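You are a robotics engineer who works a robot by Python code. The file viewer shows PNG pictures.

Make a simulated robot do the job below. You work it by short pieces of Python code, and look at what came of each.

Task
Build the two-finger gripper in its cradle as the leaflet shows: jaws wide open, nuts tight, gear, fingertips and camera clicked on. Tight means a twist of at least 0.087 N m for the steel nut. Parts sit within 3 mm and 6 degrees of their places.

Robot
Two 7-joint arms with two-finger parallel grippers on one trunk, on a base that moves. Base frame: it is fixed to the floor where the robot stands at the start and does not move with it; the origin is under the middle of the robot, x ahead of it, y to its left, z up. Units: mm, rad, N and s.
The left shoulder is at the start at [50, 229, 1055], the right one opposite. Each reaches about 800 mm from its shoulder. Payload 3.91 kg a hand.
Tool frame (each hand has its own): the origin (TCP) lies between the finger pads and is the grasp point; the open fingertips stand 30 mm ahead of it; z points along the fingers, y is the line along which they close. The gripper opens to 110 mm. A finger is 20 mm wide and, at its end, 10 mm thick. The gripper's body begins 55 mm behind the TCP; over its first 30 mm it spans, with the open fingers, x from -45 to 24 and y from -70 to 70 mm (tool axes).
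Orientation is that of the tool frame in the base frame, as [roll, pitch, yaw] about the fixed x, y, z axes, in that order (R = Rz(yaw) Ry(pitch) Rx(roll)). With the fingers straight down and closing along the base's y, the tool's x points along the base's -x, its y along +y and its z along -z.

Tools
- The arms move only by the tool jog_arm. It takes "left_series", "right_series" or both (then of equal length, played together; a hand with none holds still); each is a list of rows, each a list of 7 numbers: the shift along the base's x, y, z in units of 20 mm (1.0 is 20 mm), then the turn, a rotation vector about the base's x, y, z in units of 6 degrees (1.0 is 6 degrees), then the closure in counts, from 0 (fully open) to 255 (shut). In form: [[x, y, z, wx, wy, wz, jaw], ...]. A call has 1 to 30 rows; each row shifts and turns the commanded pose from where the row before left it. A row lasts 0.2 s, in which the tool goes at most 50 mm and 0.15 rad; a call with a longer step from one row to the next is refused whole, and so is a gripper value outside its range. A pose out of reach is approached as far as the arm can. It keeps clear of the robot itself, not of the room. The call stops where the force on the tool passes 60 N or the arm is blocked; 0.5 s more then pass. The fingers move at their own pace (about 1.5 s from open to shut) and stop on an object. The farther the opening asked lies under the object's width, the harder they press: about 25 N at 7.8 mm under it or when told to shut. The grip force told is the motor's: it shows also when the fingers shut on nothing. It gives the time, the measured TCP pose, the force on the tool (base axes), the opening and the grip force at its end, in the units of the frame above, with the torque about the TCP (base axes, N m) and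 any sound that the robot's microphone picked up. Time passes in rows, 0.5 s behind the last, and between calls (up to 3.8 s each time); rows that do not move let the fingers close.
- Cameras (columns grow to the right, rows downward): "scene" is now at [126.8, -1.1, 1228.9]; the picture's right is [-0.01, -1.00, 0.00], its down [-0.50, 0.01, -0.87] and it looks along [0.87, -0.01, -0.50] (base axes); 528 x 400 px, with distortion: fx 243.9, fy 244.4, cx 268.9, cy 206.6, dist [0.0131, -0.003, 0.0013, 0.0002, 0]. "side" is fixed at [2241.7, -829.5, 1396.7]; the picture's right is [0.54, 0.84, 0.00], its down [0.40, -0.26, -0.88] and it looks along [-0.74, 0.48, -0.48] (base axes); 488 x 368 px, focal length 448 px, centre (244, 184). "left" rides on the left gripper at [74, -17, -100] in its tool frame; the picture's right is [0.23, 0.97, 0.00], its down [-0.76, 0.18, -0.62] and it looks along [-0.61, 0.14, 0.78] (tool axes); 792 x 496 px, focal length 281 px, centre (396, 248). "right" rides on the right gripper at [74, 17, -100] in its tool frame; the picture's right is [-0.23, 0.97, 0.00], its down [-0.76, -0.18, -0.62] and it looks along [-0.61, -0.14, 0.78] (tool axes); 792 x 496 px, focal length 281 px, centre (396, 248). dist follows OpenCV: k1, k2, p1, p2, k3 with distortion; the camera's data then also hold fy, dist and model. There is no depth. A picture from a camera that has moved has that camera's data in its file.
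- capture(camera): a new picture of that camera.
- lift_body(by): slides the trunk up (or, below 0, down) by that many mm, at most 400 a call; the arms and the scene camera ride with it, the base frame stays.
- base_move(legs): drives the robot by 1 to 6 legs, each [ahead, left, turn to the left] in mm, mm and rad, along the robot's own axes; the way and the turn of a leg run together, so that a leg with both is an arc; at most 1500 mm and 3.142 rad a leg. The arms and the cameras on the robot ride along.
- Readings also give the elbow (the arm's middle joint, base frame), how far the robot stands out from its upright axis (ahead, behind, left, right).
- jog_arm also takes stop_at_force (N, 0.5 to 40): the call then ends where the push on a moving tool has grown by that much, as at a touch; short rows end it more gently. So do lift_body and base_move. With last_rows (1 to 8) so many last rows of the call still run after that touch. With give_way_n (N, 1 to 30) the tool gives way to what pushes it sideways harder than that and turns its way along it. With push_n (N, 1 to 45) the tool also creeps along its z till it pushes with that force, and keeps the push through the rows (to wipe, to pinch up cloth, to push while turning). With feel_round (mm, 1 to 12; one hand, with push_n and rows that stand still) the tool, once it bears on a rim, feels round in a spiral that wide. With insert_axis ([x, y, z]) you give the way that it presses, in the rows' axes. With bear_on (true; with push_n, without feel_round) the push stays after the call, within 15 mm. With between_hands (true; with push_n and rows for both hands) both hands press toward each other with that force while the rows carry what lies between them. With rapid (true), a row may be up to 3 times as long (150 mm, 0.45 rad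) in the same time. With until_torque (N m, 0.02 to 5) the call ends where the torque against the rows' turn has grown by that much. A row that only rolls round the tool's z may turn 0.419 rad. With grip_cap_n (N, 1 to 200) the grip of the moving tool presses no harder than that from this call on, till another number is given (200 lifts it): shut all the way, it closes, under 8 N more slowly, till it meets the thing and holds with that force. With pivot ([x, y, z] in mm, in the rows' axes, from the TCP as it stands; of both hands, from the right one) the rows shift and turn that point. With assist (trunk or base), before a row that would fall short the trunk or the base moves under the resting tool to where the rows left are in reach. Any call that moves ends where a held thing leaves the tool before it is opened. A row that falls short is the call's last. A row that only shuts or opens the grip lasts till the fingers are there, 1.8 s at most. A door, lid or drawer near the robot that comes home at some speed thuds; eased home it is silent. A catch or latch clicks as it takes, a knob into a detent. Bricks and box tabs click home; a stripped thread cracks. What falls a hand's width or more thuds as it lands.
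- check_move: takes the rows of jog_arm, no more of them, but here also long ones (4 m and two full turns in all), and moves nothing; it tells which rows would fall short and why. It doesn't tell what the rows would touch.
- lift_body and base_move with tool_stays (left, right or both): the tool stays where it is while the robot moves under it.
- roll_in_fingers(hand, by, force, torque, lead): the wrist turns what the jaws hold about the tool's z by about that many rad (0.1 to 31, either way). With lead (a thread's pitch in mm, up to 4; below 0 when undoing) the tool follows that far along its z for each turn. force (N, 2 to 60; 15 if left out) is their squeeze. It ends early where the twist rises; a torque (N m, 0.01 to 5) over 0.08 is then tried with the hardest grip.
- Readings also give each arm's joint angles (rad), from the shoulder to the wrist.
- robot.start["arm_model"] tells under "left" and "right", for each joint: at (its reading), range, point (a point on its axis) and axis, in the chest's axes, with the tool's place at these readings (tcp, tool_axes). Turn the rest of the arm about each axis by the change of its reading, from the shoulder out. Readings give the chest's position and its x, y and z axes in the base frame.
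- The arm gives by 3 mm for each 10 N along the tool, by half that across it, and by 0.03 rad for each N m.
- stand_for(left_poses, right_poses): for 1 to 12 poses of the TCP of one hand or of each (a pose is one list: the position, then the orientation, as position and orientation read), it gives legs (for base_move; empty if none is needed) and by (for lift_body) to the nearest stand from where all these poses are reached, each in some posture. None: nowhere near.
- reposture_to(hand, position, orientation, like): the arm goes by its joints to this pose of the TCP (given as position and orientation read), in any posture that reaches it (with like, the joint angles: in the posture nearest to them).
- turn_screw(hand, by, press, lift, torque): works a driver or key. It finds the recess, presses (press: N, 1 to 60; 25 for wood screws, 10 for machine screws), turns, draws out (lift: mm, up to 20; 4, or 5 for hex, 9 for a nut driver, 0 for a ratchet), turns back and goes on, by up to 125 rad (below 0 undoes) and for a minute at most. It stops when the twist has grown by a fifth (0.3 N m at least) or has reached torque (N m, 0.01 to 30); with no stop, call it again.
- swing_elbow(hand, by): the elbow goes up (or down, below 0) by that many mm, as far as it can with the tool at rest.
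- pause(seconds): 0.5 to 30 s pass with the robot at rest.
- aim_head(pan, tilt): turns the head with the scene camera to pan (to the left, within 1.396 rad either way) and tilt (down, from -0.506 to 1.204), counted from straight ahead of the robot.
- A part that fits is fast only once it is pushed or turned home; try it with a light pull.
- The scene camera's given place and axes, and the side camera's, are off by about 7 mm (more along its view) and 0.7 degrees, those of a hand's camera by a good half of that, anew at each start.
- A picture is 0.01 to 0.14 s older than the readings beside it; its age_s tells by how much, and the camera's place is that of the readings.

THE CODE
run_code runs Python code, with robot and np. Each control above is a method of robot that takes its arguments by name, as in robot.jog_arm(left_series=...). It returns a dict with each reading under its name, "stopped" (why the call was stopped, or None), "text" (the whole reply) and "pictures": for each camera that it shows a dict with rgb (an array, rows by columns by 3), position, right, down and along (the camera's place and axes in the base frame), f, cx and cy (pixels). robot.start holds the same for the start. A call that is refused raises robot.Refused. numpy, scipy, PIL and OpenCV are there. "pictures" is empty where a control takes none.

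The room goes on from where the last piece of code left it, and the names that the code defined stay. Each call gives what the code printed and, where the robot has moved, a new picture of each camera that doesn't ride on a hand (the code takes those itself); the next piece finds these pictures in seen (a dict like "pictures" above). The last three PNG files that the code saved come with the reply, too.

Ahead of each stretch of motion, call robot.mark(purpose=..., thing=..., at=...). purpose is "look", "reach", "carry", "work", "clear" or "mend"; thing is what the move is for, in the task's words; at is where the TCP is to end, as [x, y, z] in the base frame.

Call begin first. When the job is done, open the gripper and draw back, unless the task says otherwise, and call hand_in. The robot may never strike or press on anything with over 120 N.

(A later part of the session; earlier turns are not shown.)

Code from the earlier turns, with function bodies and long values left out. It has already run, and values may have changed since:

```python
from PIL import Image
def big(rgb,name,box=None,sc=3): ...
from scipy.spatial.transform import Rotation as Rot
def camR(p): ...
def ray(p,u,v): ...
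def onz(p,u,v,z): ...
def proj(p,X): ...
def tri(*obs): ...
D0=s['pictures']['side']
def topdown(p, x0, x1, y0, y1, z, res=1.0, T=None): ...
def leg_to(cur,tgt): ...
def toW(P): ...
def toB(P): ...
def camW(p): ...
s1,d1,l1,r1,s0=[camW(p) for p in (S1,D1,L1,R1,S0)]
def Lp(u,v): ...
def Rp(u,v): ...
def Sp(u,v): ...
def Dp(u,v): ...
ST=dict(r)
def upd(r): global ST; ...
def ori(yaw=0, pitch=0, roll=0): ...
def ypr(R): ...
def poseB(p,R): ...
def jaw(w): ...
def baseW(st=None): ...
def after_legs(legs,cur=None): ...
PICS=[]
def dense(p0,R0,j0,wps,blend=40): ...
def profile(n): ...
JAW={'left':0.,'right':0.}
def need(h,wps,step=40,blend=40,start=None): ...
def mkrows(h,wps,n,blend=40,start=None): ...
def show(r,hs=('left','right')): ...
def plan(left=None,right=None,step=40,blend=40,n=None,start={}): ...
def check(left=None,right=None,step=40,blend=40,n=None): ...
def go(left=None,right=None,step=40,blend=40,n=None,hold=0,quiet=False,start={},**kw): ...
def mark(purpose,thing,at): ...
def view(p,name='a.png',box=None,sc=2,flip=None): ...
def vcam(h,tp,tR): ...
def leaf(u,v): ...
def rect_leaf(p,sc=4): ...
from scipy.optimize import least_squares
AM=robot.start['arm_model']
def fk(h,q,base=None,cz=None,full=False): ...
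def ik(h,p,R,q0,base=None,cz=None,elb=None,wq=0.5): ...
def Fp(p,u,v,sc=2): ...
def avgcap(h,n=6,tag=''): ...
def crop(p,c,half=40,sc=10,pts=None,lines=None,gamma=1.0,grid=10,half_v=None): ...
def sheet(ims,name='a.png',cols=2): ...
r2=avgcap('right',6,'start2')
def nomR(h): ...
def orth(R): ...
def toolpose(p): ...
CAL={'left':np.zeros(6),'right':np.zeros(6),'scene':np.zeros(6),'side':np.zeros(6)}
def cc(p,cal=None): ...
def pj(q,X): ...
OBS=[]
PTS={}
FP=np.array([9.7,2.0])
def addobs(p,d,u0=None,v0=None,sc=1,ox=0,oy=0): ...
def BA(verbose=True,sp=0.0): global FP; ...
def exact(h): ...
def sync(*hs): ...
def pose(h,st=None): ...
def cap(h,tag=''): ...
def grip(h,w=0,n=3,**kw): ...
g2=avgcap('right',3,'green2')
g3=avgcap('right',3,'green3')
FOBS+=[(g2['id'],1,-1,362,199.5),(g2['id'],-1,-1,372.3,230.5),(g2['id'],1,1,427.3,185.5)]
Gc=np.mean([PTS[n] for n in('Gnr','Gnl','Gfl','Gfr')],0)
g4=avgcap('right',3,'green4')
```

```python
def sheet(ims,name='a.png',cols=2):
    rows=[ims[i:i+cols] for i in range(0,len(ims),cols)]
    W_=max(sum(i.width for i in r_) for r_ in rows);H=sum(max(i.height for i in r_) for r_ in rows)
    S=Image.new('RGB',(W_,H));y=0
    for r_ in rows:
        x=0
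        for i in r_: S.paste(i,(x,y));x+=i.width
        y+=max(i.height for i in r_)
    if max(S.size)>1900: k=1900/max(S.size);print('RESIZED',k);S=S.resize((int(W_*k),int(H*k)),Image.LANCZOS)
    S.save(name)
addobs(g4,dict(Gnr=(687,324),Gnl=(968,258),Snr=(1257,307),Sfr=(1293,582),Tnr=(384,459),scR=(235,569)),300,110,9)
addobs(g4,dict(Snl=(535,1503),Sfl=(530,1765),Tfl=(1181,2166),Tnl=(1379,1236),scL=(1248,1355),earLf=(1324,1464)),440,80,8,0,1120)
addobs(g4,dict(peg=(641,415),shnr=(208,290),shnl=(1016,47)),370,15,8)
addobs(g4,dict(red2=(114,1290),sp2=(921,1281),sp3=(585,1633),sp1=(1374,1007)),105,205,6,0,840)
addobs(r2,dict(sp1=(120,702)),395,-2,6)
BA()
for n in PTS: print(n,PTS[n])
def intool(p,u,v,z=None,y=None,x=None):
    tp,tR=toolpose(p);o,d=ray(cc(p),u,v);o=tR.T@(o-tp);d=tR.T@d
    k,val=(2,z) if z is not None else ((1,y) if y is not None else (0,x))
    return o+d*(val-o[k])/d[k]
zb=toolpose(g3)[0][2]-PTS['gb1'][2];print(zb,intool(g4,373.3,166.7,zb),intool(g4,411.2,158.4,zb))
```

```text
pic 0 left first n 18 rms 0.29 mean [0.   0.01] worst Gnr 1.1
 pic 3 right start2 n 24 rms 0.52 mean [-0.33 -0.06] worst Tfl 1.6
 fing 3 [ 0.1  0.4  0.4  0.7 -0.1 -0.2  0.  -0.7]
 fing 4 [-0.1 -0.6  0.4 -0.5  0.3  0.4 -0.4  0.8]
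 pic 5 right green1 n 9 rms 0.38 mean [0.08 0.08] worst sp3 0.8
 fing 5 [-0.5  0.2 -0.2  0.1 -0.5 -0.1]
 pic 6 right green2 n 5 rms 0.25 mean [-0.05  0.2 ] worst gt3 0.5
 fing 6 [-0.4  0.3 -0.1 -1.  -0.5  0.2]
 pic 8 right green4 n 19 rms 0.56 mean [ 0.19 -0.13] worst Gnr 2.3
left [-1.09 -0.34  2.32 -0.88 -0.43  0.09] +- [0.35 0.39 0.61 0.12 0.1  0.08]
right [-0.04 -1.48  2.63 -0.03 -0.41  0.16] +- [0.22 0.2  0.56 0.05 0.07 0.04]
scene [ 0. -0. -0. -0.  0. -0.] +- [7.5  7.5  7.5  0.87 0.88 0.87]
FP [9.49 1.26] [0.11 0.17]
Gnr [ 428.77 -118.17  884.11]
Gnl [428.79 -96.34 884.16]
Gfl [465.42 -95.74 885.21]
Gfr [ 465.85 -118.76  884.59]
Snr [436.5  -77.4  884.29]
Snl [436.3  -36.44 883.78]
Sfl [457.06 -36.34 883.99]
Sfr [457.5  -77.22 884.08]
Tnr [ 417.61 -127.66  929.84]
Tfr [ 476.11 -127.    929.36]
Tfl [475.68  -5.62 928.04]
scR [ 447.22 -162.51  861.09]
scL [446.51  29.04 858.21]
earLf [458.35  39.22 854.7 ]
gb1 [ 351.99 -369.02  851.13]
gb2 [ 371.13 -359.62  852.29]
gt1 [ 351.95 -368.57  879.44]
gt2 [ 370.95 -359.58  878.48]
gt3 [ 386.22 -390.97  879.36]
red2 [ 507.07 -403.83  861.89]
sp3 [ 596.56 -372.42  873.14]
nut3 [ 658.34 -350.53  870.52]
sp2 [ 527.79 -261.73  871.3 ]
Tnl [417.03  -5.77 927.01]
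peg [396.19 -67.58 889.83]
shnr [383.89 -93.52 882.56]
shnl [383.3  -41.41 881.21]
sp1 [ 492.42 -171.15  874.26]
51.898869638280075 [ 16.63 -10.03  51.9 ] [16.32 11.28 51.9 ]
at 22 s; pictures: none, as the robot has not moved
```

```python
addobs(g4,dict(Gnr=(641,334)),300,110,9)
LENS={'left':np.zeros(2),'right':np.zeros(2)};PE={}
def cc(p,cal=None,lens=None,pe=None):
    c=(cal or CAL)[p['cam']];R=orth(camR(p));q=dict(p);pos=p['position']+R@c[:3]
    R=R@Rot.from_rotvec(np.radians(c[3:])).as_matrix()
    e=(PE if pe is None else pe).get(p.get('id'))
    if e is not None:
        dR=Rot.from_rotvec(np.radians(e[3:])).as_matrix();pos=p['tp']+dR@(pos-p['tp'])+e[:3];R=dR@R
    q['position']=pos;q['right'],q['down'],q['along']=R.T
    if p['cam'] in LENS:
        l=(lens or LENS)[p['cam']];q['f']=p['f']*(1+l[0]/100)
        if l[1]: q['dist']=np.array([l[1]/100,0,0,0,0])
    return q
def pj(q,X):
    if q['cam']=='scene' if 'cam' in q else False: return proj(q,X)
    c=(np.atleast_2d(X)-q['position'])@camR(q);x=c[:,:2]/c[:,2:]
    if q.get('dist') is not None: x=x*(1+q['dist'][0]*(x**2).sum(1))[:,None]
    return x*q['f']+[q['cx'],q['cy']]
def BA(verbose=True,sp=0.0,sr=0.0,sl=0.0):
    global FP
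    from collections import Counter
    cnt=Counter(o[1] for o in OBS);names=[n for n in cnt if cnt[n]>1]
    for n in names:
        if n not in PTS: PTS[n]=tri(*[(cc(PICS[o[0]]),o[2],o[3]) for o in OBS if o[1]==n])[0]
    ids=sorted({o[0] for o in OBS if o[1] in names}|{o[0] for o in FOBS});cams=['left','right','scene','side']
    grp={i:([names.index(o[1]) for o in OBS if o[0]==i and o[1] in names],np.array([o[2:] for o in OBS if o[0]==i and o[1] in names]).reshape(-1,2)) for i in ids}
    fg={i:np.array([o[1:] for o in FOBS if o[0]==i]).reshape(-1,4) for i in ids}
    TP={i:toolpose(PICS[i]) for i in ids if len(fg[i])}
    pid=[i for i in ids if PICS[i]['cam'] in LENS] if (sp or sr) else [];k0=30+6*len(pid);SC=np.array([sp]*3+[sr]*3)
    def unpack(x):
        return {h:x[6*k:6*k+6] for k,h in enumerate(cams)},x[24:26],{'left':x[26:28]*sl,'right':x[28:30]*sl},{i:x[30+6*k:36+6*k]*SC for k,i in enumerate(pid)},x[k0:].reshape(-1,3)
    def res(x,rep=False):
        cal,fp,lens,pe,P=unpack(x);e=[]
        for i in ids:
            k,uv=grp[i]
            if len(k):
                q=cc(PICS[i],cal,lens,pe);d=pj(q,P[k])-uv;e.append(d.ravel()/.35)
                if rep: print(' pic',i,q['cam'],q['tag'],'n',len(k),'rms',np.sqrt((d**2).mean()).round(2),'worst',names[k[np.abs(d).max(1).argmax()]],np.abs(d).max().round(1),pe.get(i,''))
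            if len(fg[i]):
                q=cc(PICS[i],cal,lens,{});F=fg[i];X=np.c_[F[:,0]*fp[0],F[:,1]*(q['w']/2+fp[1]),np.full(len(F),30.)];d=pj(q,X@TP[i][1].T+TP[i][0])-F[:,2:];e.append(d.ravel()/.5)
                if rep: print(' fing',i,d.ravel().round(1))
        for h in cams: e.append(cal[h]/(np.array([3,3,3,.35,.35,.35])*(1 if h in('left','right') else 2.5)))
        e.append((fp-[9.7,1.])/[1,1.5]);e.append(x[26:k0]);return np.concatenate(e)
    x0=np.concatenate([CAL[h] for h in cams]+[FP,np.zeros(k0-26)]+[PTS[n] for n in names])
    s_=least_squares(res,x0,loss='soft_l1',f_scale=2.5,max_nfev=25);x=s_.x
    cal,FP,lens,pe,P=unpack(x);CAL.update(cal);LENS.update(lens);PE.clear();PE.update(pe)
    for k,n in enumerate(names): PTS[n]=P[k]
    if verbose:
        res(x,True);sd=np.sqrt(np.diag(np.linalg.pinv(s_.jac.T@s_.jac)))
        for k,h in enumerate(cams[:2]): print(h,CAL[h],'+-',sd[6*k:6*k+6],LENS[h])
        print('FP',FP,'cost',s_.cost)
for kw in(dict(),dict(sl=1.),dict(sp=.7,sr=.15),dict(sp=.7,sr=.15,sl=1.)):
    print(kw);BA(**kw);print({n:PTS[n].round(1).tolist() for n in('Gnr','Gnl','Snl','shnl','Tnl','Tnr','scR','scL','gb1')})
```

```text
{}
 pic 0 left first n 18 rms 0.25 worst peg 0.8 
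 pic 3 right start2 n 24 rms 0.49 worst Tfl 1.6 
 fing 3 [ 0.1  0.3  0.4  0.7 -0.1 -0.2  0.1 -0.7]
 fing 4 [-0.1 -0.7  0.4 -0.5  0.4  0.4 -0.3  0.9]
 pic 5 right green1 n 9 rms 0.39 worst sp3 0.8 
 fing 5 [-0.4  0.1 -0.2  0.1 -0.5 -0.1]
 pic 6 right green2 n 5 rms 0.27 worst gt3 0.5 
 fing 6 [-0.4  0.3 -0.1 -1.  -0.5  0.2]
 pic 8 right green4 n 19 rms 0.42 worst sp3 1.5 
left [-0.78 -0.27  2.46 -0.85 -0.54  0.04] +- [0.29 0.33 0.51 0.1  0.08 0.07] [ 0. -0.]
right [-0.01 -1.41  2.78  0.01 -0.41  0.14] +- [0.18 0.16 0.47 0.04 0.06 0.03] [0. 0.]
FP [9.48 1.22] cost 97.54240866907705
{'Gnr': [428.7, -119.6, 884.6], 'Gnl': [428.6, -96.4, 884.8], 'Snl': [436.1, -36.7, 884.2], 'shnl': [383.3, -41.6, 881.8], 'Tnl': [417.0, -6.0, 927.3], 'Tnr': [417.5, -127.6, 930.4], 'scR': [446.9, -162.4, 862.0], 'scL': [446.3, 28.7, 858.6], 'gb1': [352.0, -368.9, 851.5]}
{'sl': 1.0}
 pic 0 left first n 18 rms 0.2 worst peg 0.6 
 pic 3 right start2 n 24 rms 0.27 worst sp2 0.7 
 fing 3 [ 0.6  0.3  0.7  0.8 -0.4 -0.1 -0.  -0.5]
 fing 4 [-0.1 -0.5  0.5 -0.3  0.2  0.1 -0.4  0.7]
 pic 5 right green1 n 9 rms 0.28 worst red2 0.5 
 fing 5 [-0.4  0.2 -0.2  0.4 -0.  -0.1]
 pic 6 right green2 n 5 rms 0.17 worst gb1 0.3 
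 fing 6 [-0.5  0.4 -0.3 -0.7  0.2  0.2]
 pic 8 right green4 n 19 rms 0.25 worst sp3 1.0 
left [-0.25  0.39  0.33 -0.68 -0.71  0.13] +- [0.63 0.49 1.2  0.17 0.19 0.07] [0.51 0.42]
right [-0.01  0.12 -1.6   0.52 -0.45  0.1 ] +- [0.17 0.23 0.71 0.07 0.06 0.03] [1.94 0.53]
FP [9.58 1.65] cost 51.0042291411616
{'Gnr': [427.9, -119.8, 884.9], 'Gnl': [427.8, -96.6, 885.1], 'Snl': [435.3, -36.8, 884.8], 'shnl': [382.2, -41.4, 883.0], 'Tnl': [416.0, -5.9, 929.0], 'Tnr': [416.8, -127.8, 930.8], 'scR': [446.2, -162.6, 862.1], 'scL': [445.7, 28.4, 858.9], 'gb1': [351.6, -368.2, 852.1]}
{'sp': 0.7, 'sr': 0.15}
 pic 0 left first n 18 rms 0.21 worst earLf 0.7 [ 0.11  0.04  0.17 -0.06 -0.08  0.13]
 pic 3 right start2 n 24 rms 0.18 worst sp2 0.4 [ 0.3  -0.56 -0.65 -0.07  0.01 -0.13]
 fing 3 [ 0.1  0.1  0.2  0.6  0.1  0.1  0.  -0.4]
 fing 4 [-0.1 -0.4  0.4 -0.1  0.1  0.1 -0.5  0.6]
 pic 5 right green1 n 9 rms 0.18 worst gt2 0.4 [-0.16 -0.37 -0.14 -0.07 -0.06  0.1 ]
 fing 5 [-0.2 -0.  -0.1  0.1 -0.  -0. ]
 pic 6 right green2 n 5 rms 0.13 worst gb1 0.3 [ 0.16  0.16  0.49  0.04 -0.01 -0.02]
 fing 6 [-0.1  0.2 -0.  -1.  -0.   0.2]
 pic 8 right green4 n 19 rms 0.14 worst Gnr 0.4 [-0.41  0.75  0.1   0.09  0.05 -0.06]
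left [-1.82  0.45  2.31 -0.58 -0.19  0.3 ] +- [0.6  0.62 0.59 0.23 0.19 0.11] [ 0. -0.]
right [-1.21 -1.04  2.63  0.14  0.01  0.06] +- [0.38 0.46 0.66 0.18 0.13 0.1 ] [-0. -0.]
FP [9.49 1.28] cost 29.831334685768198
{'Gnr': [428.6, -119.1, 882.8], 'Gnl': [428.5, -95.8, 883.1], 'Snl': [435.7, -35.5, 883.3], 'shnl': [382.4, -40.5, 881.5], 'Tnl': [416.2, -4.9, 927.4], 'Tnr': [417.6, -127.5, 928.6], 'scR': [447.1, -162.1, 859.6], 'scL': [445.5, 30.2, 858.5], 'gb1': [352.1, -370.1, 848.6]}
{'sp': 0.7, 'sr': 0.15, 'sl': 1.0}
 pic 0 left first n 18 rms 0.21 worst earLf 0.7 [ 0.02 -0.03  0.28 -0.08 -0.07  0.11]
 pic 3 right start2 n 24 rms 0.17 worst Gnr 0.3 [ 0.15 -0.45 -0.41 -0.07  0.03 -0.15]
 fing 3 [ 0.1  0.1  0.2  0.6  0.1  0.1  0.1 -0.4]
 fing 4 [-0.1 -0.4  0.4 -0.1  0.1  0.  -0.4  0.6]
 pic 5 right green1 n 9 rms 0.17 worst gt2 0.4 [-0.07 -0.24 -0.18 -0.08 -0.05  0.12]
 fing 5 [-0.2 -0.  -0.1  0.1 -0.  -0. ]
 pic 6 right green2 n 5 rms 0.13 worst gb1 0.3 [ 0.18  0.16  0.44  0.04 -0.01 -0.02]
 fing 6 [-0.1  0.2  0.  -1.  -0.   0.2]
 pic 8 right green4 n 19 rms 0.13 worst Gnr 0.4 [-0.28  0.57 -0.12  0.1   0.05 -0.08]
left [-1.41  0.67  1.15 -0.5  -0.32  0.28] +- [0.79 0.68 1.25 0.25 0.26 0.12] [0.74 0.19]
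right [-1.05 -0.91  1.5   0.19 -0.05  0.05] +- [0.4  0.53 1.1  0.2  0.14 0.1 ] [ 0.82 -0.02]
FP [9.5  1.28] cost 28.108196633216842
{'Gnr': [428.8, -119.3, 882.5], 'Gnl': [428.6, -96.0, 882.8], 'Snl': [435.9, -35.8, 883.0], 'shnl': [382.5, -40.7, 881.4], 'Tnl': [416.3, -5.1, 927.4], 'Tnr': [417.6, -127.7, 928.5], 'scR': [447.4, -162.3, 859.2], 'scL': [445.8, 29.8, 858.1], 'gb1': [352.1, -370.2, 848.3]}
at 22 s; pictures: none, as the robot has not moved
```

```python
BA(False,sp=.7,sr=.15)
def truepose(p):
    tp,tR=toolpose(p);e=PE.get(p['id'])
    if e is None: return tp,tR
    dR=Rot.from_rotvec(np.radians(e[3:])).as_matrix();return p['tp']+dR@(tp-p['tp'])+e[:3],dR@tR
def intool(p,u,v,z=None,y=None,x=None):
    tp,tR=toolpose(p);o,d=ray(cc(p,pe={}),u,v);o=tR.T@(o-tp);d=tR.T@d
    k,val=(2,z) if z is not None else ((1,y) if y is not None else (0,x))
    return o+d*(val-o[k])/d[k]
tp,tR=truepose(g2);print('block in tool at g2',[tR.T@(PTS[n]-tp) for n in('gb1','gb2','gt1','gt2','gt3')])
zb=truepose(g2)[0][2]+.76-PTS['gb1'][2];print(zb,intool(g4,373.3,166.7,zb),intool(g4,411.2,158.4,zb))
Gc=np.mean([PTS[n] for n in('Gnr','Gnl','Gfl','Gfr')],0);print(Gc,truepose(g4)[0],ypr(truepose(g4)[1]))
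d=PTS['Tnl']-PTS['Tnr'];print('yaw',np.degrees(np.arctan2(-d[0],d[1])))
tp=truepose(g4)[0];tgt=np.array([Gc[0]-.8,Gc[1],Gc[2]+zb+3])
r=go(right=[(pose('right')[0]+tgt-tp,ori(.6))],step=15)
g5=avgcap('right',3,'green5');print(pose('right')[0],ypr(pose('right')[1]))
q=cc(g5);sheet([crop(g5,(420,165),95,8,half_v=55,gamma=.8,pts=pj(q,[PTS[n] for n in('Gnr','Gnl','Snr','Sfr','Tnr','scR','Snl','Sfl')]))],'a.png',1)
```

```text
block in tool at g2 [array([ 15.11, -10.88,  54.19]), array([15.5 , 10.81, 52.22]), array([ 15.5 , -10.86,  25.48]), array([15.5 , 10.52, 25.94]), array([-19.29,  10.69,  24.19])]
54.92192159442311 [ 15.51 -10.7   54.92] [15.28 11.05 54.92]
[ 446.99 -107.18  883.12] [ 446.41 -105.94  965.33] [0.44 0.14 0.12]
yaw 0.6322663404530374
right pos [ 444.8 -104.7  941.4] ypr [0.38 0.11 0.09] F [-0.1  1.3  0.3] T [0.02 0.01 0.04] w 20.7 gf 25.3 elb [ 306. -371. 1158.] q [1.976, 0.539, -1.838, 1.759, -1.243, 1.457, -1.99]
t 22.7 stopped None base [ 0.06 -0.08 -0.  ] chest z 1054.8 {"right joints allow a turn about the tool's z of": [5.411, -1.047]}
[ 445.61 -107.71  941.31] [0.56 0.09 0.02]
at 23 s; pictures: scene, side, a.png
```

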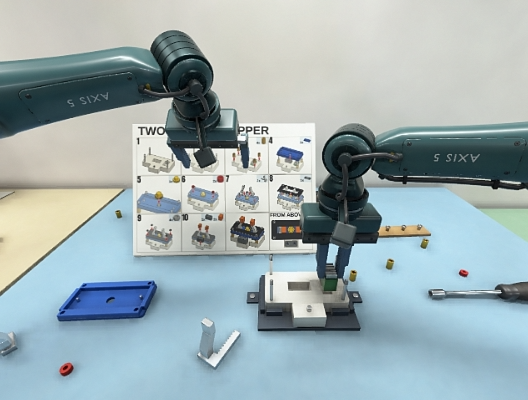

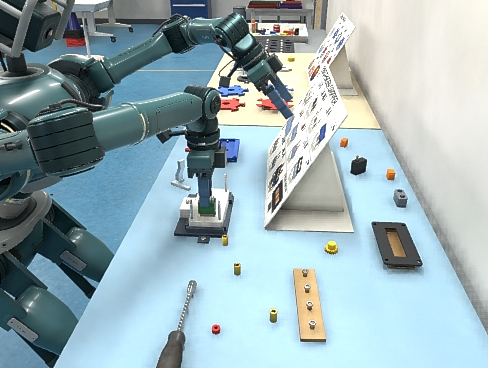

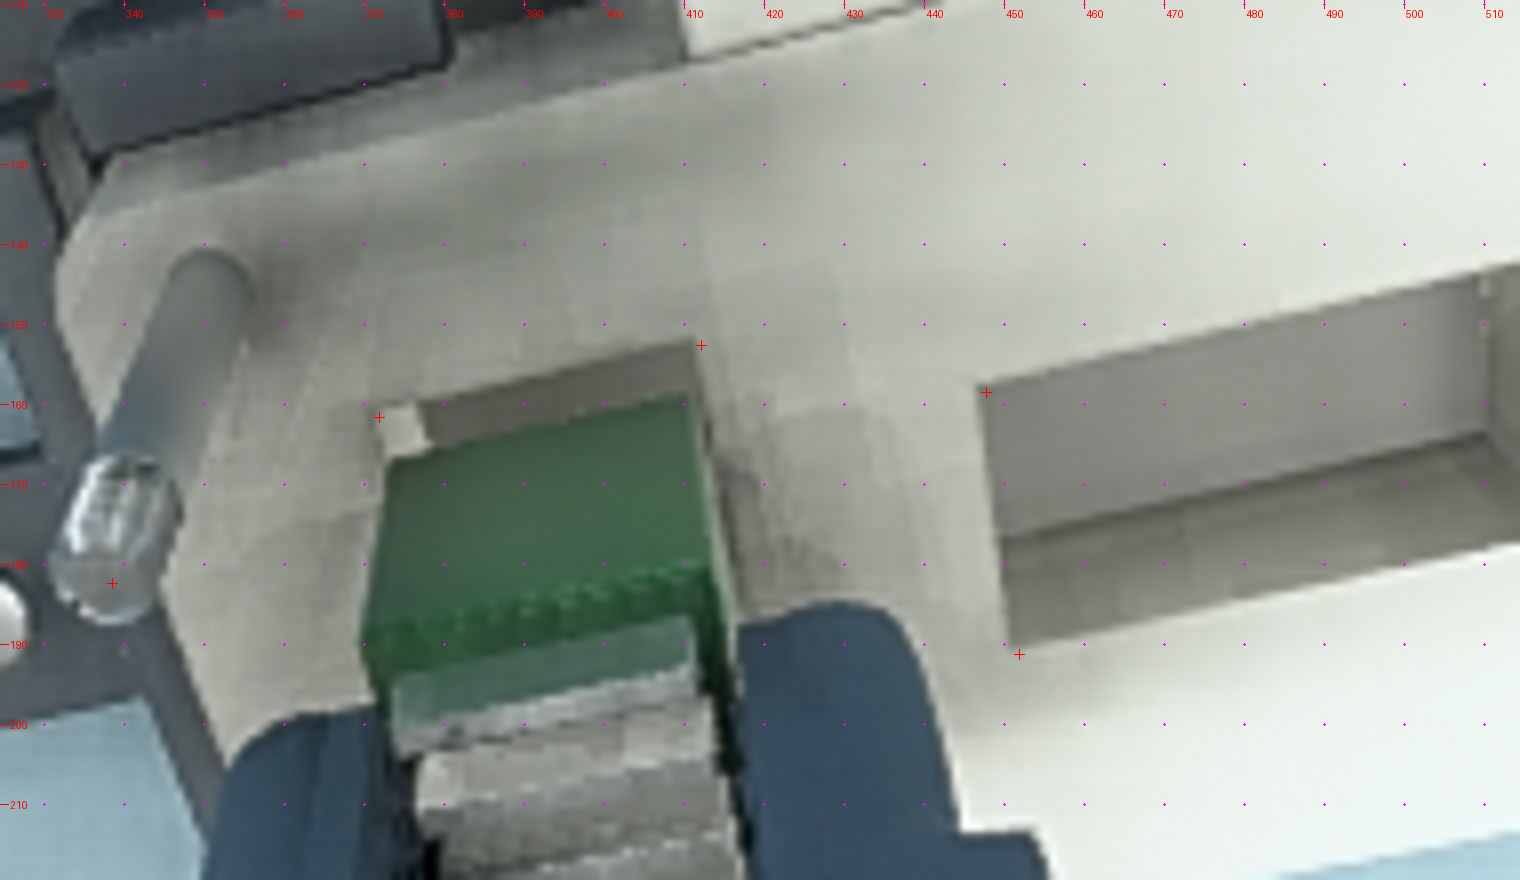

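```python
addobs(g5,dict(Gnr=(378,409),Gnl=(695,340),Snr=(975,384),Sfr=(1008,648),Tnr=(107,577)),325,110,8)
BA(False,sp=.7,sr=.15);tp,tR=truepose(g5);print(tp,PE[g5['id']])
a,b=[tR.T@(PTS[n]-tp) for n in('Gnr','Gnl')];print('rim',a,b)
for z in(52,54):print(intool(g5,373,166.9,z),intool(g5,411,158.4,z))
A,B_=intool(g5,373,166.9,53.5),intool(g5,411,158.4,53.5)
dx=(a[0]+b[0])/2-(A[0]+B_[0])/2-0.9;dy=(a[1]+b[1])/2-(A[1]+B_[1])/2;print(dx,dy)
p0=pose('right')[0];p1=p0+tR@np.array([dx,dy,0])
r=go(right=[(p1+[0,0,-1.5],None),(p1+[0,0,-27],None)],step=5,blend=1,stop_at_force=7)
g6=avgcap('right',2,'green6');print(pose('right')[0])
sheet([crop(g6,(420,185),95,6,half_v=60,gamma=.8)],'a.png',1)
```

```text
[ 445.7  -107.41  941.97] [ 0.09  0.3   0.65  0.02 -0.04  0.01]
rim [ 17.23 -11.61  59.88] [17.13 11.66 59.49]
[ 16.52 -10.38  52.  ] [16.4  11.03 52.  ]
[ 15.76 -10.73  54.  ] [15.63 10.97 54.  ]
0.3950687717781015 -0.1436093274299033
right pos [ 445.1 -106.   915.7] ypr [0.38 0.17 0.09] F [ 0.2 -0.3  4.6] T [-0.03  0.12  0.02] w 20.7 gf 25.0 elb [ 313. -372. 1146.] q [1.93, 0.543, -1.861, 1.778, -1.29, 1.414, -1.976]
t 24.6 stopped None base [-0.02 -0.14 -0.  ] chest z 1054.9 {"right joints allow a turn about the tool's z of": [5.236, -1.047]}
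[ 446.29 -107.04  914.94]
at 25 s; pictures: scene, side, a.png
```

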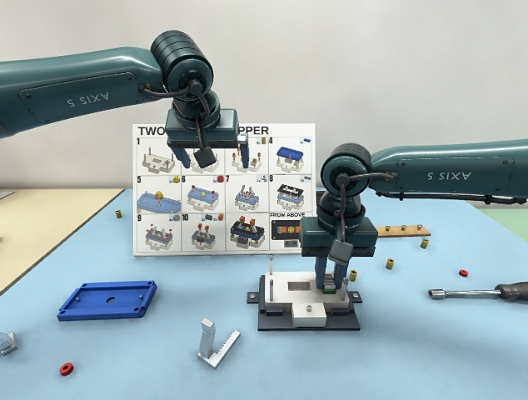

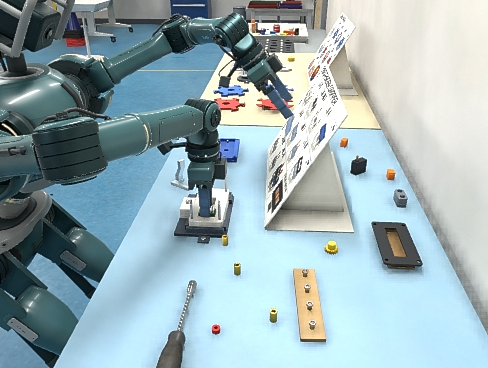

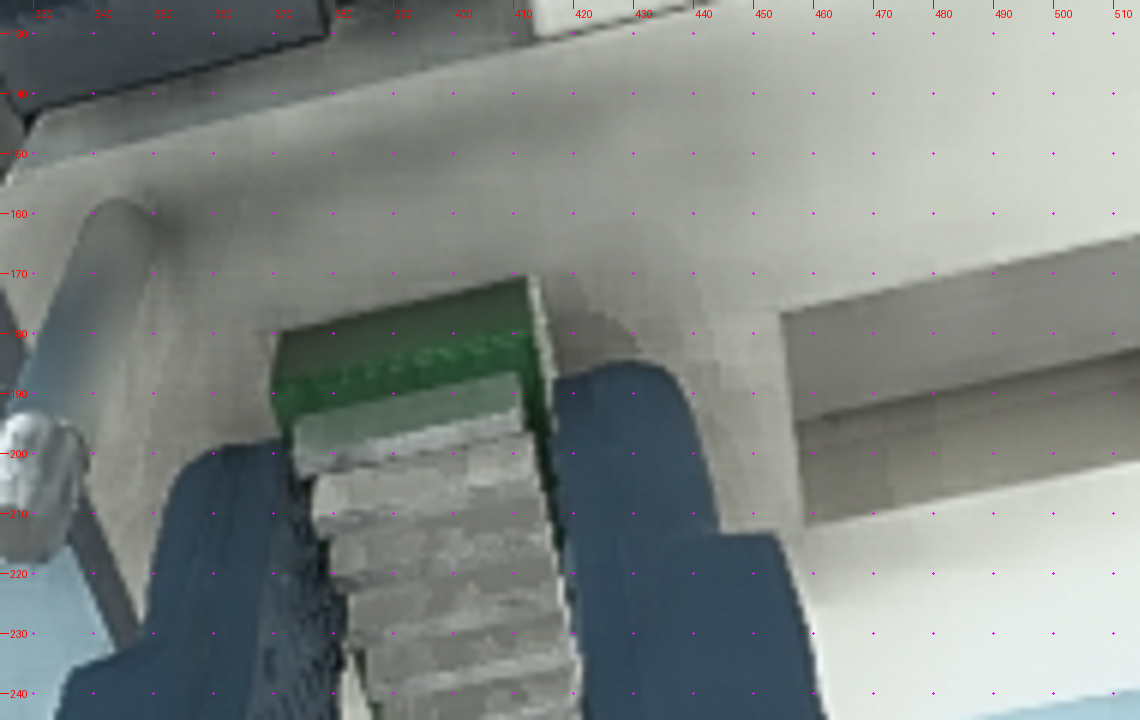

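```python
d0=camW(D0);d0.update(cam='side',tag='side0',id=len(PICS));PICS.append(d0)
s0.update(cam='scene',tag='scene0',id=len(PICS));PICS.append(s0)
s1.update(cam='scene',tag='scene1',id=len(PICS));PICS.append(s1)
def x3(d): return {k:((u+.5)/3-.5,(v+.5)/3-.5) for k,(u,v) in d.items()}
addobs(d0,dict(Tnl=(365,620),Tfl=(595,625),Tnr=(282,858),Tfr=(531,868),scR=(392,1197),sp1=(585,1178),peg=(248,862),Sfl=(503,835),Snr=(407,908),Gnr=(345,998),Gfr=(500,1003)),160,105,9)
addobs(d0,x3(dict(sp2=(711,794),sp3=(820,931),red2=(648,982),nut3=(929,910),nut4=(937,968),nut2=(922,860),nut1=(916,814))))
addobs(s1,x3(dict(scL=(757,888),scR=(1066,887),Tfl=(813,768),Tfr=(1011,768),sp1=(1060,815),sp2=(1171,782),sp3=(1275,722),red2=(1391,816),nut1=(1115,683),nut2=(1163,682),nut3=(1211,680),nut4=(1258,679),peg=(927,921),Snl=(864,873),Snr=(934,872),Sfl=(865,846),Gnr=(1006,882),Gfl=(960,837))))
BA(True,sp=.7,sr=.15);print(CAL['side'],CAL['scene'])
ZT=850.5
q=cc(d0);qs=cc(s0)
def b12(u,v): return 325+u/12-.5,125+v/12-.5
def a8(u,v): return 215+u/8-.5,80+v/8-.5
for n,L in dict(servo=[(305,572),(368,603),(492,562)],or1=[(738,625),(752,657),(832,660)],or2=[(180,258),(235,272),(272,225)],cam=[(822,885),(870,985),(972,990)]).items():
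    print(n,[onz(q,*b12(u,v),ZT).round(0) for u,v in L])
print('servo s0',[onz(qs,*a8(u,v),ZT).round(0) for u,v in[(403,530),(458,528)]],tri((q,*b12(390,370)),(qs,*a8(445,452))))
print('or1',tri((q,*b12(790,595)),(qs,*a8(365,483))),'or2',tri((q,*b12(228,212)),(qs,*a8(279,574))),'cam',tri((q,*b12(905,880)),(qs,*a8(468,448))))
print('leaf',tri((qs,*a8(428,134)),(cc(s1),132.8,124)),tri((qs,*a8(776,89)),(q,255+466/5,574/5),(cc(s1),314.7,123.3)),onz(qs,*a8(632,636),ZT),onz(q,255+48/5,1143/5,ZT))
print('base rear',onz(qs,*a8(385,580),ZT),onz(q,255+495/5,1162/5,ZT),'props',onz(qs,*a8(470,558),ZT),onz(q,255+443/5,1055/5,ZT))
print('wall',onz(q,1462/3,1005/3,ZT),onz(q,1143/3,388/3,ZT))
print('sp4',tri((cc(s1),118.4,211.5),(qs,*a8(270,605))),onz(cc(s1),119,217.2,ZT))
for p_,R_ in[((800,180,1400),ori(0,90)),((950,180,1250),ori(0,90)),((1000,300,1450),ori(0,100)),((1050,300,1250),ori(0,90))]:
    qq=robot.stand_for(left_poses=[poseB(p_,R_)]);print(qq['text'].replace('\n',' | '), after_legs(qq['legs']) if qq.get('legs') is not None else None)
```

```text
pic 0 left first n 18 rms 0.24 worst earLf 0.7 [ 0.15 -0.01  0.03 -0.06 -0.07  0.13]
 pic 3 right start2 n 26 rms 0.21 worst Tnr 0.5 [ 0.2  -0.39 -0.89 -0.08 -0.02 -0.1 ]
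 fing 3 [ 0.1  0.1  0.3  0.5  0.1  0.1  0.1 -0.4]
 fing 4 [-0.1 -0.4  0.3 -0.1  0.2  0.1 -0.5  0.6]
 pic 5 right green1 n 10 rms 0.21 worst gb1 0.4 [-0.02 -0.45  0.04 -0.05  0.02  0.02]
 fing 5 [-0.2 -0.  -0.1  0.1 -0.1 -0. ]
 pic 6 right green2 n 5 rms 0.14 worst gb1 0.3 [ 0.08  0.02  0.58  0.03 -0.01 -0.03]
 fing 6 [-0.2  0.2 -0.  -1.  -0.1  0.2]
 pic 8 right green4 n 19 rms 0.17 worst Gnr 0.8 [-0.4   0.64 -0.4   0.1   0.09 -0.04]
 pic 9 right green5 n 5 rms 0.16 worst Gnr 0.2 [ 0.06  0.3   0.6   0.04 -0.05  0.01]
 pic 11 side side0 n 18 rms 0.29 worst Sfl 0.7 
 pic 13 scene scene1 n 18 rms 0.32 worst Gfl 1.0 
left [-1.94  0.56  2.4  -0.53 -0.15  0.31] +- [0.57 0.59 0.58 0.22 0.18 0.11] [ 0. -0.]
right [-0.9  -1.07  2.66  0.13 -0.1   0.03] +- [0.35 0.44 0.65 0.16 0.12 0.09] [0. 0.]
FP [9.49 1.27] cost 64.81822338360597
[-7.14  2.01 -8.94  0.25 -0.19 -0.23] [ 1.81  2.08  0.23  0.73 -0.6  -0.16]
servo [array([789., 185., 850.]), array([801., 171., 850.]), array([832., 195., 850.])]
or1 [array([881., 168., 850.]), array([882., 153., 850.]), array([899., 153., 850.])]
or2 [array([778., 362., 850.]), array([791., 354., 850.]), array([804., 385., 850.])]
cam [array([877.,  53., 850.]), array([878.,  14., 850.]), array([898.,  14., 850.])]
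servo s0 [array([829., 196., 850.]), array([801., 168., 850.])] (array([801.51, 180.28, 904.79]), [1.5, 1.5])
or1 (array([890.56, 159.79, 865.  ]), [2.7, 2.7]) or2 (array([790.8 , 366.84, 863.7 ]), [2.7, 2.7]) cam (array([889.2 ,  34.02, 866.55]), [3.7, 3.7])
leaf (array([ 712.47,  313.46, 1119.51]), [1.8, 1.8]) (array([ 722.41, -108.64, 1117.8 ]), [2.7, 2.0, 0.8]) [571.22 296.52 850.5 ] [ 572.22 -106.76  850.5 ]
base rear [762.73 297.26 850.5 ] [ 764.07 -103.44  850.5 ] props [748.65 222.89 850.5 ] [750.94 -17.52 850.5 ]
wall [ 939.29 -373.44  850.5 ] [928.84 514.42 850.5 ]
sp4 (array([737.64, 435.45, 871.11]), [1.8, 1.8]) [736.25 439.04 850.5 ]
solution.py:74: UserWarning: Gimbal lock detected. Setting third angle to zero since it is not possible to uniquely determine all angles.
legs: [[150.0, 0.0, 0.0]] | by: 100.0 [149.98  -0.29  -0.  ]
legs: [[75.0, 0.0, 0.0], [0.0, 0.0, -0.524]] | by: 200.0 [74.98 -0.22 -0.53]
legs: [[75.0, 225.0, 0.0], [0.0, 0.0, -1.571]] | by: 200.0 [ 75.21 224.78  -1.57]
legs: [[75.0, 225.0, 0.0], [0.0, 0.0, -1.571]] | by: 200.0 [ 75.21 224.78  -1.57]
at 25 s; pictures: scene, side
```

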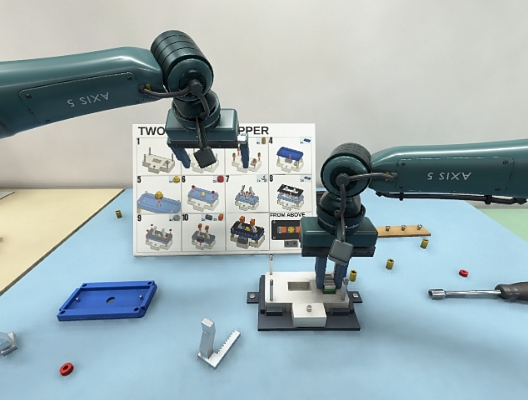

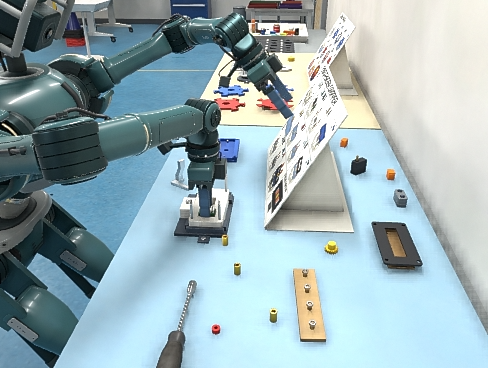

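```python
from scipy.spatial import cKDTree
def quad(a,b,c,d,n=60,m=45):
    a,b,c,d=map(np.array,(a,b,c,d));u,v=np.meshgrid(np.linspace(0,1,n),np.linspace(0,1,m));u=u[...,None];v=v[...,None]
    return ((a*(1-u)+b*u)*(1-v)+(d*(1-u)+c*u)*v).reshape(-1,3)
LEAF=np.vstack([quad((570,306,851),(570,-110,851),(724,-110,1119),(720,308,1119),84,62)]+[quad((575,y,851),(751,y,851),(700,y,1075),(698,y,1075),30,40) for y in(223,-17)])
KT=cKDTree(LEAF);WALLX=940
def handpts(h,w=50):
    sg=-1 if h=='left' else 1;P=[]
    for z in(-55,-70,-85):
        for y in np.linspace(-70,70,8): P+=[(-45,y,z,0),(24,y,z,0)]
    for z in(-85,-110):
        for y in np.linspace(-80,80,8): P+=[(-45,y,z,0),(35,y,z,0)]
    P+=[(0,0,-130,42),(0,0,-160,42),(78,18*sg,-108,24),(88,20*sg,-125,24),(55,12*sg,-150,20)]
    for z in np.linspace(25,-55,6):
        for s_ in(-1,1): P.append((0,s_*(w/2+(6 if z>0 else 11)),z,11 if z>0 else 14))
    return np.array(P,float)
def armpts(h,q,base=None,cz=None,w=50):
    t,R,J=fk(h,q,base,cz,True);H=handpts(h,w);P=[np.c_[H[:,:3]@R.T+t,H[:,3]]]
    u=np.linspace(0,1,14)[:,None]
    P.append(np.c_[J[1]*(1-u)+J[3]*u,np.full(14,55)]);P.append(np.c_[J[3]*(1-u)+J[5]*u,50-13*u]);P.append([list(J[5])+[46]])
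    return np.vstack(P)
def clear(h,q,base=None,cz=None,w=50,det=False):
    P=armpts(h,q,base,cz,w);d=KT.query(P[:,:3])[0]-P[:,3];dw=WALLX-P[:,0]-P[:,3];n=len(P)-29
    if det: return dict(hand=d[:n].min().round(0),arm=d[n:].min().round(0),wall=dw.min().round(0))
    return min(d.min(),dw.min())
def ik_sw(h,p,R,base,cz,sw,q0):
    # sw: swivel angle in degrees, 0 = elbow up, >0 = outward
    Rb=Rot.from_euler('z',base[2]).as_matrix();S=Rb@np.array([50,229 if h=='left' else -229,0])+[base[0],base[1],cz]
    Wp=np.array(p)-R[:,2]*190;d=Wp-S;D=np.linalg.norm(d);a,b=310.,301.
    if D>606: return None,D
    e=d/D;up=np.array([0,0,1.])-e*e[2];up/=np.linalg.norm(up);out=np.cross(up,e)*(1 if h=='left' else -1)
    x=(a*a-b*b+D*D)/(2*D);E=S+e*x+np.sqrt(max(a*a-x*x,0))*(up*np.cos(np.radians(sw))+out*np.sin(np.radians(sw)))
    rg=np.array(AM[h]['range']);best=None
    def res(q):
        t,Rt,pts=fk(h,q,base,cz,True);return np.concatenate([t-p,200*Rot.from_matrix(Rt@R.T).as_rotvec(),.1*(pts[3]-E)])
    for j7 in(-2,0,2):
        q=np.array(q0,float);q[6]=j7;s_=least_squares(res,np.clip(q,rg[:,0]+.05,rg[:,1]-.05),bounds=(rg[:,0]+.03,rg[:,1]-.03),max_nfev=30)
        if best is None or s_.cost<best.cost: best=s_
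        if best.cost<1: break
    return (best.x if np.linalg.norm(best.fun[:6])<1.5 else None),D
import time;t0=time.time()
def geo(h,p,R,base,cz,sw,w=50):
    Rb=Rot.from_euler('z',base[2]).as_matrix();S=Rb@np.array([50,229 if h=='left' else -229,0])+[base[0],base[1],cz]
    Wp=np.array(p)-R[:,2]*190;d=Wp-S;D=np.linalg.norm(d);a,b=310.,301.
    if D>598: return None
    e=d/D;up=np.array([0,0,1.])-e*e[2];up/=np.linalg.norm(up);out=np.cross(up,e)*(1 if h=='left' else -1)
    x=(a*a-b*b+D*D)/(2*D);E=S+e*x+np.sqrt(max(a*a-x*x,0))*(up*np.cos(np.radians(sw))+out*np.sin(np.radians(sw)))
    u=np.linspace(0,1,14)[:,None];P=np.vstack([np.c_[E*(1-u)+Wp*u,50-13*u],[list(Wp)+[46]]])
    return (KT.query(P[:,:3])[0]-P[:,3]).min(),D,np.degrees(np.arccos(((Wp-E)/301)@R[:,2]))
def handclear(h,p,R,w=50):
    H=handpts(h,w);P=H[:,:3]@R.T+p;return (KT.query(P)[0]-H[:,3]).min().round(0),(WALLX-P[:,0]-H[:,3]).min().round(0),(P[:,2]-H[:,3]-851).min().round(0)
for yaw,pit in[(38,0),(38,-10),(-142,0),(-142,10),(-52,0),(-52,-10),(-52,10),(128,0)]:
    R=ori(yaw,pit);p=np.array([811,189,872.])-30*R[:,2];L=[]
    for by in range(0,501,50):
        for hd in(-60,-78):
            for cz in(1055,1150,1220,1280):
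                for sw in(0,30,60,90):
                    g=geo('left',p,R,(75,by,np.radians(hd)),cz,sw)
                    if g: L.append((round(g[0]),by,hd,cz,sw,round(g[1]),round(g[2])))
    L.sort(reverse=True);print(yaw,pit,handclear('left',p,R),L[:4],[l for l in L if l[4]==60][:1])
print(time.time()-t0)
```

```text
38 0 (np.float64(16.0), np.float64(44.0), np.float64(15.0)) [(12, 200, -78, 1280, 0, 536, 40), (12, 150, -78, 1280, 0, 537, 41), (11, 250, -78, 1280, 0, 539, 41), (10, 100, -78, 1280, 0, 543, 42)] [(-6, 300, -78, 1280, 60, 547, 59)]
38 -10 (np.float64(36.0), np.float64(26.0), np.float64(15.0)) [(17, 250, -78, 1280, 0, 566, 56), (17, 200, -78, 1280, 0, 565, 56), (15, 150, -78, 1280, 0, 569, 57), (14, 300, -78, 1280, 0, 572, 57)] [(-3, 300, -78, 1280, 60, 572, 65)]
-142 0 (np.float64(7.0), np.float64(48.0), np.float64(15.0)) [(12, 200, -78, 1280, 0, 536, 40), (12, 150, -78, 1280, 0, 537, 41), (11, 250, -78, 1280, 0, 539, 41), (10, 100, -78, 1280, 0, 543, 42)] [(-6, 300, -78, 1280, 60, 547, 59)]
-142 10 (np.float64(19.0), np.float64(28.0), np.float64(15.0)) [(17, 250, -78, 1280, 0, 566, 56), (17, 200, -78, 1280, 0, 565, 56), (15, 150, -78, 1280, 0, 569, 57), (14, 300, -78, 1280, 0, 572, 57)] [(-3, 300, -78, 1280, 60, 572, 65)]
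-52 0 (np.float64(13.0), np.float64(38.0), np.float64(15.0)) [(12, 200, -78, 1280, 0, 536, 40), (12, 150, -78, 1280, 0, 537, 41), (11, 250, -78, 1280, 0, 539, 41), (10, 100, -78, 1280, 0, 543, 42)] [(-6, 300, -78, 1280, 60, 547, 59)]
-52 -10 (np.float64(25.0), np.float64(24.0), np.float64(15.0)) [(17, 150, -78, 1280, 0, 559, 52), (16, 200, -78, 1280, 0, 560, 53), (15, 100, -78, 1280, 0, 562, 52), (13, 250, -78, 1280, 0, 566, 55)] [(-3, 250, -78, 1280, 60, 566, 70)]
-52 10 (np.float64(14.0), np.float64(51.0), np.float64(15.0)) [(-2, 200, -78, 1280, 0, 515, 30), (-3, 250, -78, 1280, 0, 516, 29), (-3, 150, -78, 1280, 0, 520, 32), (-4, 300, -78, 1280, 0, 521, 30)] [(-16, 350, -78, 1280, 60, 531, 47)]
128 0 (np.float64(34.0), np.float64(35.0), np.float64(15.0)) [(12, 200, -78, 1280, 0, 536, 40), (12, 150, -78, 1280, 0, 537, 41), (11, 250, -78, 1280, 0, 539, 41), (10, 100, -78, 1280, 0, 543, 42)] [(-6, 300, -78, 1280, 60, 547, 59)]
1.1863186359405518
at 25 s; pictures: none, as the robot has not moved
```

```python
def search(h,gp,yaws,pits,bys,hds,w=50,depth=27,top=2):
    out=[]
    for yaw in yaws:
        for pit in pits:
            R=ori(yaw,pit);p=np.array(gp,float)-depth*R[:,2];hc=handclear(h,p,R,w);L=[]
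            if min(hc[:2])<0: continue
            for by in bys:
                for hd in hds:
                    for cz in(955,1055,1130,1200,1280):
                        for sw in(0,30,60,90):
                            g=geo(h,p,R,(75,by,np.radians(hd)),cz,sw)
                            if g: L.append((round(g[0]),by,hd,cz,sw,round(g[1]),round(g[2])))
            L.sort(reverse=True)
            if L and L[0][0]>-5: print(yaw,pit,[float(x) for x in hc],L[:top],[l for l in L if l[4]==60][:1])
print('servo');search('left',(811,189,877),(38,-142,-52,128),range(-70,71,10),range(100,801,50),(-78,))
print('or1');search('left',(890,160,866),(-90,90,-75,105),range(-70,71,10),range(100,801,50),(-78,),w=35,top=1)
print('cam');search('right',(889,34,868),(-90,90,75,-105),range(-70,71,10),range(-700,101,50),(78,),w=35,top=1)
```

```text
servo
38 -20 [36.0, 10.0, 17.0] [(7, 250, -78, 1280, 0, 595, 73), (6, 250, -78, 1200, 0, 573, 73)] [(-11, 250, -78, 1280, 60, 595, 77)]
38 -10 [36.0, 26.0, 17.0] [(19, 200, -78, 1280, 0, 564, 56), (18, 250, -78, 1280, 0, 565, 55)] [(-1, 250, -78, 1280, 60, 565, 65)]
38 0 [16.0, 44.0, 17.0] [(13, 200, -78, 1280, 0, 535, 40), (13, 150, -78, 1280, 0, 536, 41)] [(-4, 300, -78, 1280, 60, 546, 59)]
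38 10 [5.0, 60.0, 17.0] [(-4, 200, -78, 1280, 0, 510, 27), (-4, 150, -78, 1280, 0, 509, 26)] [(-17, 300, -78, 1280, 60, 526, 57)]
-142 -10 [10.0, 68.0, 17.0] [(-4, 200, -78, 1280, 0, 510, 27), (-4, 150, -78, 1280, 0, 509, 26)] [(-17, 300, -78, 1280, 60, 526, 57)]
-142 0 [7.0, 48.0, 17.0] [(13, 200, -78, 1280, 0, 535, 40), (13, 150, -78, 1280, 0, 536, 41)] [(-4, 300, -78, 1280, 60, 546, 59)]
-142 10 [19.0, 28.0, 17.0] [(19, 200, -78, 1280, 0, 564, 56), (18, 250, -78, 1280, 0, 565, 55)] [(-1, 250, -78, 1280, 60, 565, 65)]
-142 20 [34.0, 11.0, 17.0] [(7, 250, -78, 1280, 0, 595, 73), (6, 250, -78, 1200, 0, 573, 73)] [(-11, 250, -78, 1280, 60, 595, 77)]
-52 -20 [48.0, 11.0, 17.0] [(10, 150, -78, 1280, 0, 583, 66), (10, 100, -78, 1280, 0, 583, 65)] [(-9, 200, -78, 1280, 60, 586, 80)]
-52 -10 [25.0, 24.0, 17.0] [(18, 200, -78, 1280, 0, 559, 53), (18, 150, -78, 1280, 0, 558, 52)] [(-2, 250, -78, 1280, 60, 565, 70)]
-52 0 [13.0, 38.0, 17.0] [(13, 200, -78, 1280, 0, 535, 40), (13, 150, -78, 1280, 0, 536, 41)] [(-4, 300, -78, 1280, 60, 546, 59)]
-52 10 [14.0, 51.0, 17.0] [(-1, 250, -78, 1280, 0, 515, 30), (-1, 200, -78, 1280, 0, 515, 30)] [(-15, 350, -78, 1280, 60, 531, 47)]
-52 30 [3.0, 75.0, 17.0] [(-4, 550, -78, 955, 90, 526, 71), (-4, 500, -78, 955, 90, 501, 71)] [(-12, 600, -78, 955, 60, 553, 58)]
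128 -30 [2.0, 82.0, 17.0] [(-4, 550, -78, 955, 90, 526, 71), (-4, 500, -78, 955, 90, 501, 71)] [(-12, 600, -78, 955, 60, 553, 58)]
128 -10 [17.0, 52.0, 17.0] [(-1, 250, -78, 1280, 0, 515, 30), (-1, 200, -78, 1280, 0, 515, 30)] [(-15, 350, -78, 1280, 60, 531, 47)]
128 0 [34.0, 35.0, 17.0] [(13, 200, -78, 1280, 0, 535, 40), (13, 150, -78, 1280, 0, 536, 41)] [(-4, 300, -78, 1280, 60, 546, 59)]
128 10 [49.0, 20.0, 17.0] [(18, 200, -78, 1280, 0, 559, 53), (18, 150, -78, 1280, 0, 558, 52)] [(-2, 250, -78, 1280, 60, 565, 70)]
128 20 [57.0, 6.0, 17.0] [(10, 150, -78, 1280, 0, 583, 66), (10, 100, -78, 1280, 0, 583, 65)] [(-9, 200, -78, 1280, 60, 586, 80)]
or1
cam
at 25 s; pictures: none, as the robot has not moved
```

```python
qL=np.array(ST['left_joint angles'])
for base in[(75,200,np.radians(-78)),(78,220,np.radians(-68)),(78,260,np.radians(-60))]:
  for yaw,pit in[(-52,-8),(38,-8),(128,8)]:
    R=ori(yaw,pit);p=np.array([811,189,877.])-27*R[:,2]
    for sw in(0,20,40):
        q,D=ik_sw('left',p,R,base,1280,sw,[1.8,1.5,-.3,1,0,1,0])
        print(np.round(base,2),yaw,sw,round(D),None if q is None else (q.round(2),clear('left',q,base,1280,60,True)))
```

```text
[ 75.   200.    -1.36] -52 0 554 None
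[ 75.   200.    -1.36] -52 20 554 None
[ 75.   200.    -1.36] -52 40 554 None
[ 75.   200.    -1.36] 38 0 558 (array([-0.91,  1.79, -0.61,  0.97,  0.06,  0.84, -2.55]), {'hand': np.float64(32.0), 'arm': np.float64(19.0), 'wall': np.float64(30.0)})
[ 75.   200.    -1.36] 38 20 558 (array([-0.26,  1.68, -0.96,  0.97, -0.35,  0.87, -2.35]), {'hand': np.float64(32.0), 'arm': np.float64(17.0), 'wall': np.float64(30.0)})
[ 75.   200.    -1.36] 38 40 558 (array([ 1.28,  1.68, -2.2 ,  0.97, -0.76,  0.95, -2.18]), {'hand': np.float64(32.0), 'arm': np.float64(9.0), 'wall': np.float64(30.0)})
[ 75.   200.    -1.36] 128 0 554 (array([-1.07,  1.88, -0.48,  1.  , -0.15,  0.81, -0.73]), {'hand': np.float64(46.0), 'arm': np.float64(17.0), 'wall': np.float64(23.0)})
[ 75.   200.    -1.36] 128 20 554 (array([-0.74,  1.73, -0.49,  1.  , -0.59,  0.87, -0.53]), {'hand': np.float64(46.0), 'arm': np.float64(16.0), 'wall': np.float64(23.0)})
[ 75.   200.    -1.36] 128 40 554 (array([ 0.7 ,  1.63, -1.63,  1.  , -0.98,  0.99, -0.38]), {'hand': np.float64(46.0), 'arm': np.float64(9.0), 'wall': np.float64(23.0)})
[ 78.   220.    -1.19] -52 0 561 (array([1.64, 0.75, 2.54, 0.95, 0.63, 0.92, 2.16]), {'hand': np.float64(22.0), 'arm': np.float64(6.0), 'wall': np.float64(27.0)})
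[ 78.   220.    -1.19] -52 20 561 (array([1.64, 0.75, 2.54, 0.94, 0.63, 0.93, 2.15]), {'hand': np.float64(22.0), 'arm': np.float64(7.0), 'wall': np.float64(26.0)})
[ 78.   220.    -1.19] -52 40 561 (array([1.64, 0.76, 2.54, 0.94, 0.63, 0.93, 2.15]), {'hand': np.float64(23.0), 'arm': np.float64(6.0), 'wall': np.float64(26.0)})
[ 78.   220.    -1.19] 38 0 561 None
[ 78.   220.    -1.19] 38 20 561 (array([ 1.65,  1.39, -2.54,  0.94, -0.77,  0.96, -2.07]), {'hand': np.float64(33.0), 'arm': np.float64(9.0), 'wall': np.float64(29.0)})
[ 78.   220.    -1.19] 38 40 561 (array([ 1.65,  1.4 , -2.54,  0.95, -0.78,  0.96, -2.06]), {'hand': np.float64(32.0), 'arm': np.float64(9.0), 'wall': np.float64(30.0)})
[ 78.   220.    -1.19] 128 0 561 (array([ 1.64,  0.75,  2.54,  0.95,  0.63,  0.93, -0.99]), {'hand': np.float64(46.0), 'arm': np.float64(6.0), 'wall': np.float64(22.0)})
[ 78.   220.    -1.19] 128 20 561 (array([ 1.63,  1.3 , -2.54,  0.94, -0.96,  1.03, -0.3 ]), {'hand': np.float64(47.0), 'arm': np.float64(8.0), 'wall': np.float64(22.0)})
[ 78.   220.    -1.19] 128 40 561 (array([ 1.64,  1.31, -2.54,  0.94, -0.97,  1.03, -0.3 ]), {'hand': np.float64(46.0), 'arm': np.float64(8.0), 'wall': np.float64(23.0)})
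[ 78.   260.    -1.05] -52 0 585 (array([1.52, 0.53, 2.54, 0.72, 0.68, 1.06, 2.33]), {'hand': np.float64(22.0), 'arm': np.float64(-6.0), 'wall': np.float64(26.0)})
[ 78.   260.    -1.05] -52 20 585 None
[ 78.   260.    -1.05] -52 40 585 None
[ 78.   260.    -1.05] 38 0 579 (array([ 1.54,  1.04, -2.54,  0.77, -0.6 ,  1.  , -2.06]), {'hand': np.float64(33.0), 'arm': np.float64(5.0), 'wall': np.float64(29.0)})
[ 78.   260.    -1.05] 38 20 579 (array([ 1.54,  1.04, -2.54,  0.78, -0.6 ,  0.99, -2.05]), {'hand': np.float64(32.0), 'arm': np.float64(5.0), 'wall': np.float64(29.0)})
[ 78.   260.    -1.05] 38 40 579 (array([ 1.51,  1.06, -2.44,  0.78, -0.69,  1.01, -2.02]), {'hand': np.float64(32.0), 'arm': np.float64(3.0), 'wall': np.float64(30.0)})
[ 78.   260.    -1.05] 128 0 585 (array([ 1.51,  0.93, -2.54,  0.71, -0.76,  1.09, -0.33]), {'hand': np.float64(47.0), 'arm': np.float64(-0.0), 'wall': np.float64(22.0)})
[ 78.   260.    -1.05] 128 20 585 (array([ 1.52,  0.94, -2.54,  0.72, -0.77,  1.09, -0.32]), {'hand': np.float64(46.0), 'arm': np.float64(0.0), 'wall': np.float64(22.0)})
[ 78.   260.    -1.05] 128 40 585 (array([ 1.48,  0.97, -2.41,  0.72, -0.87,  1.11, -0.3 ]), {'hand': np.float64(46.0), 'arm': np.float64(-1.0), 'wall': np.float64(23.0)})
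at 25 s; pictures: none, as the robot has not moved
```

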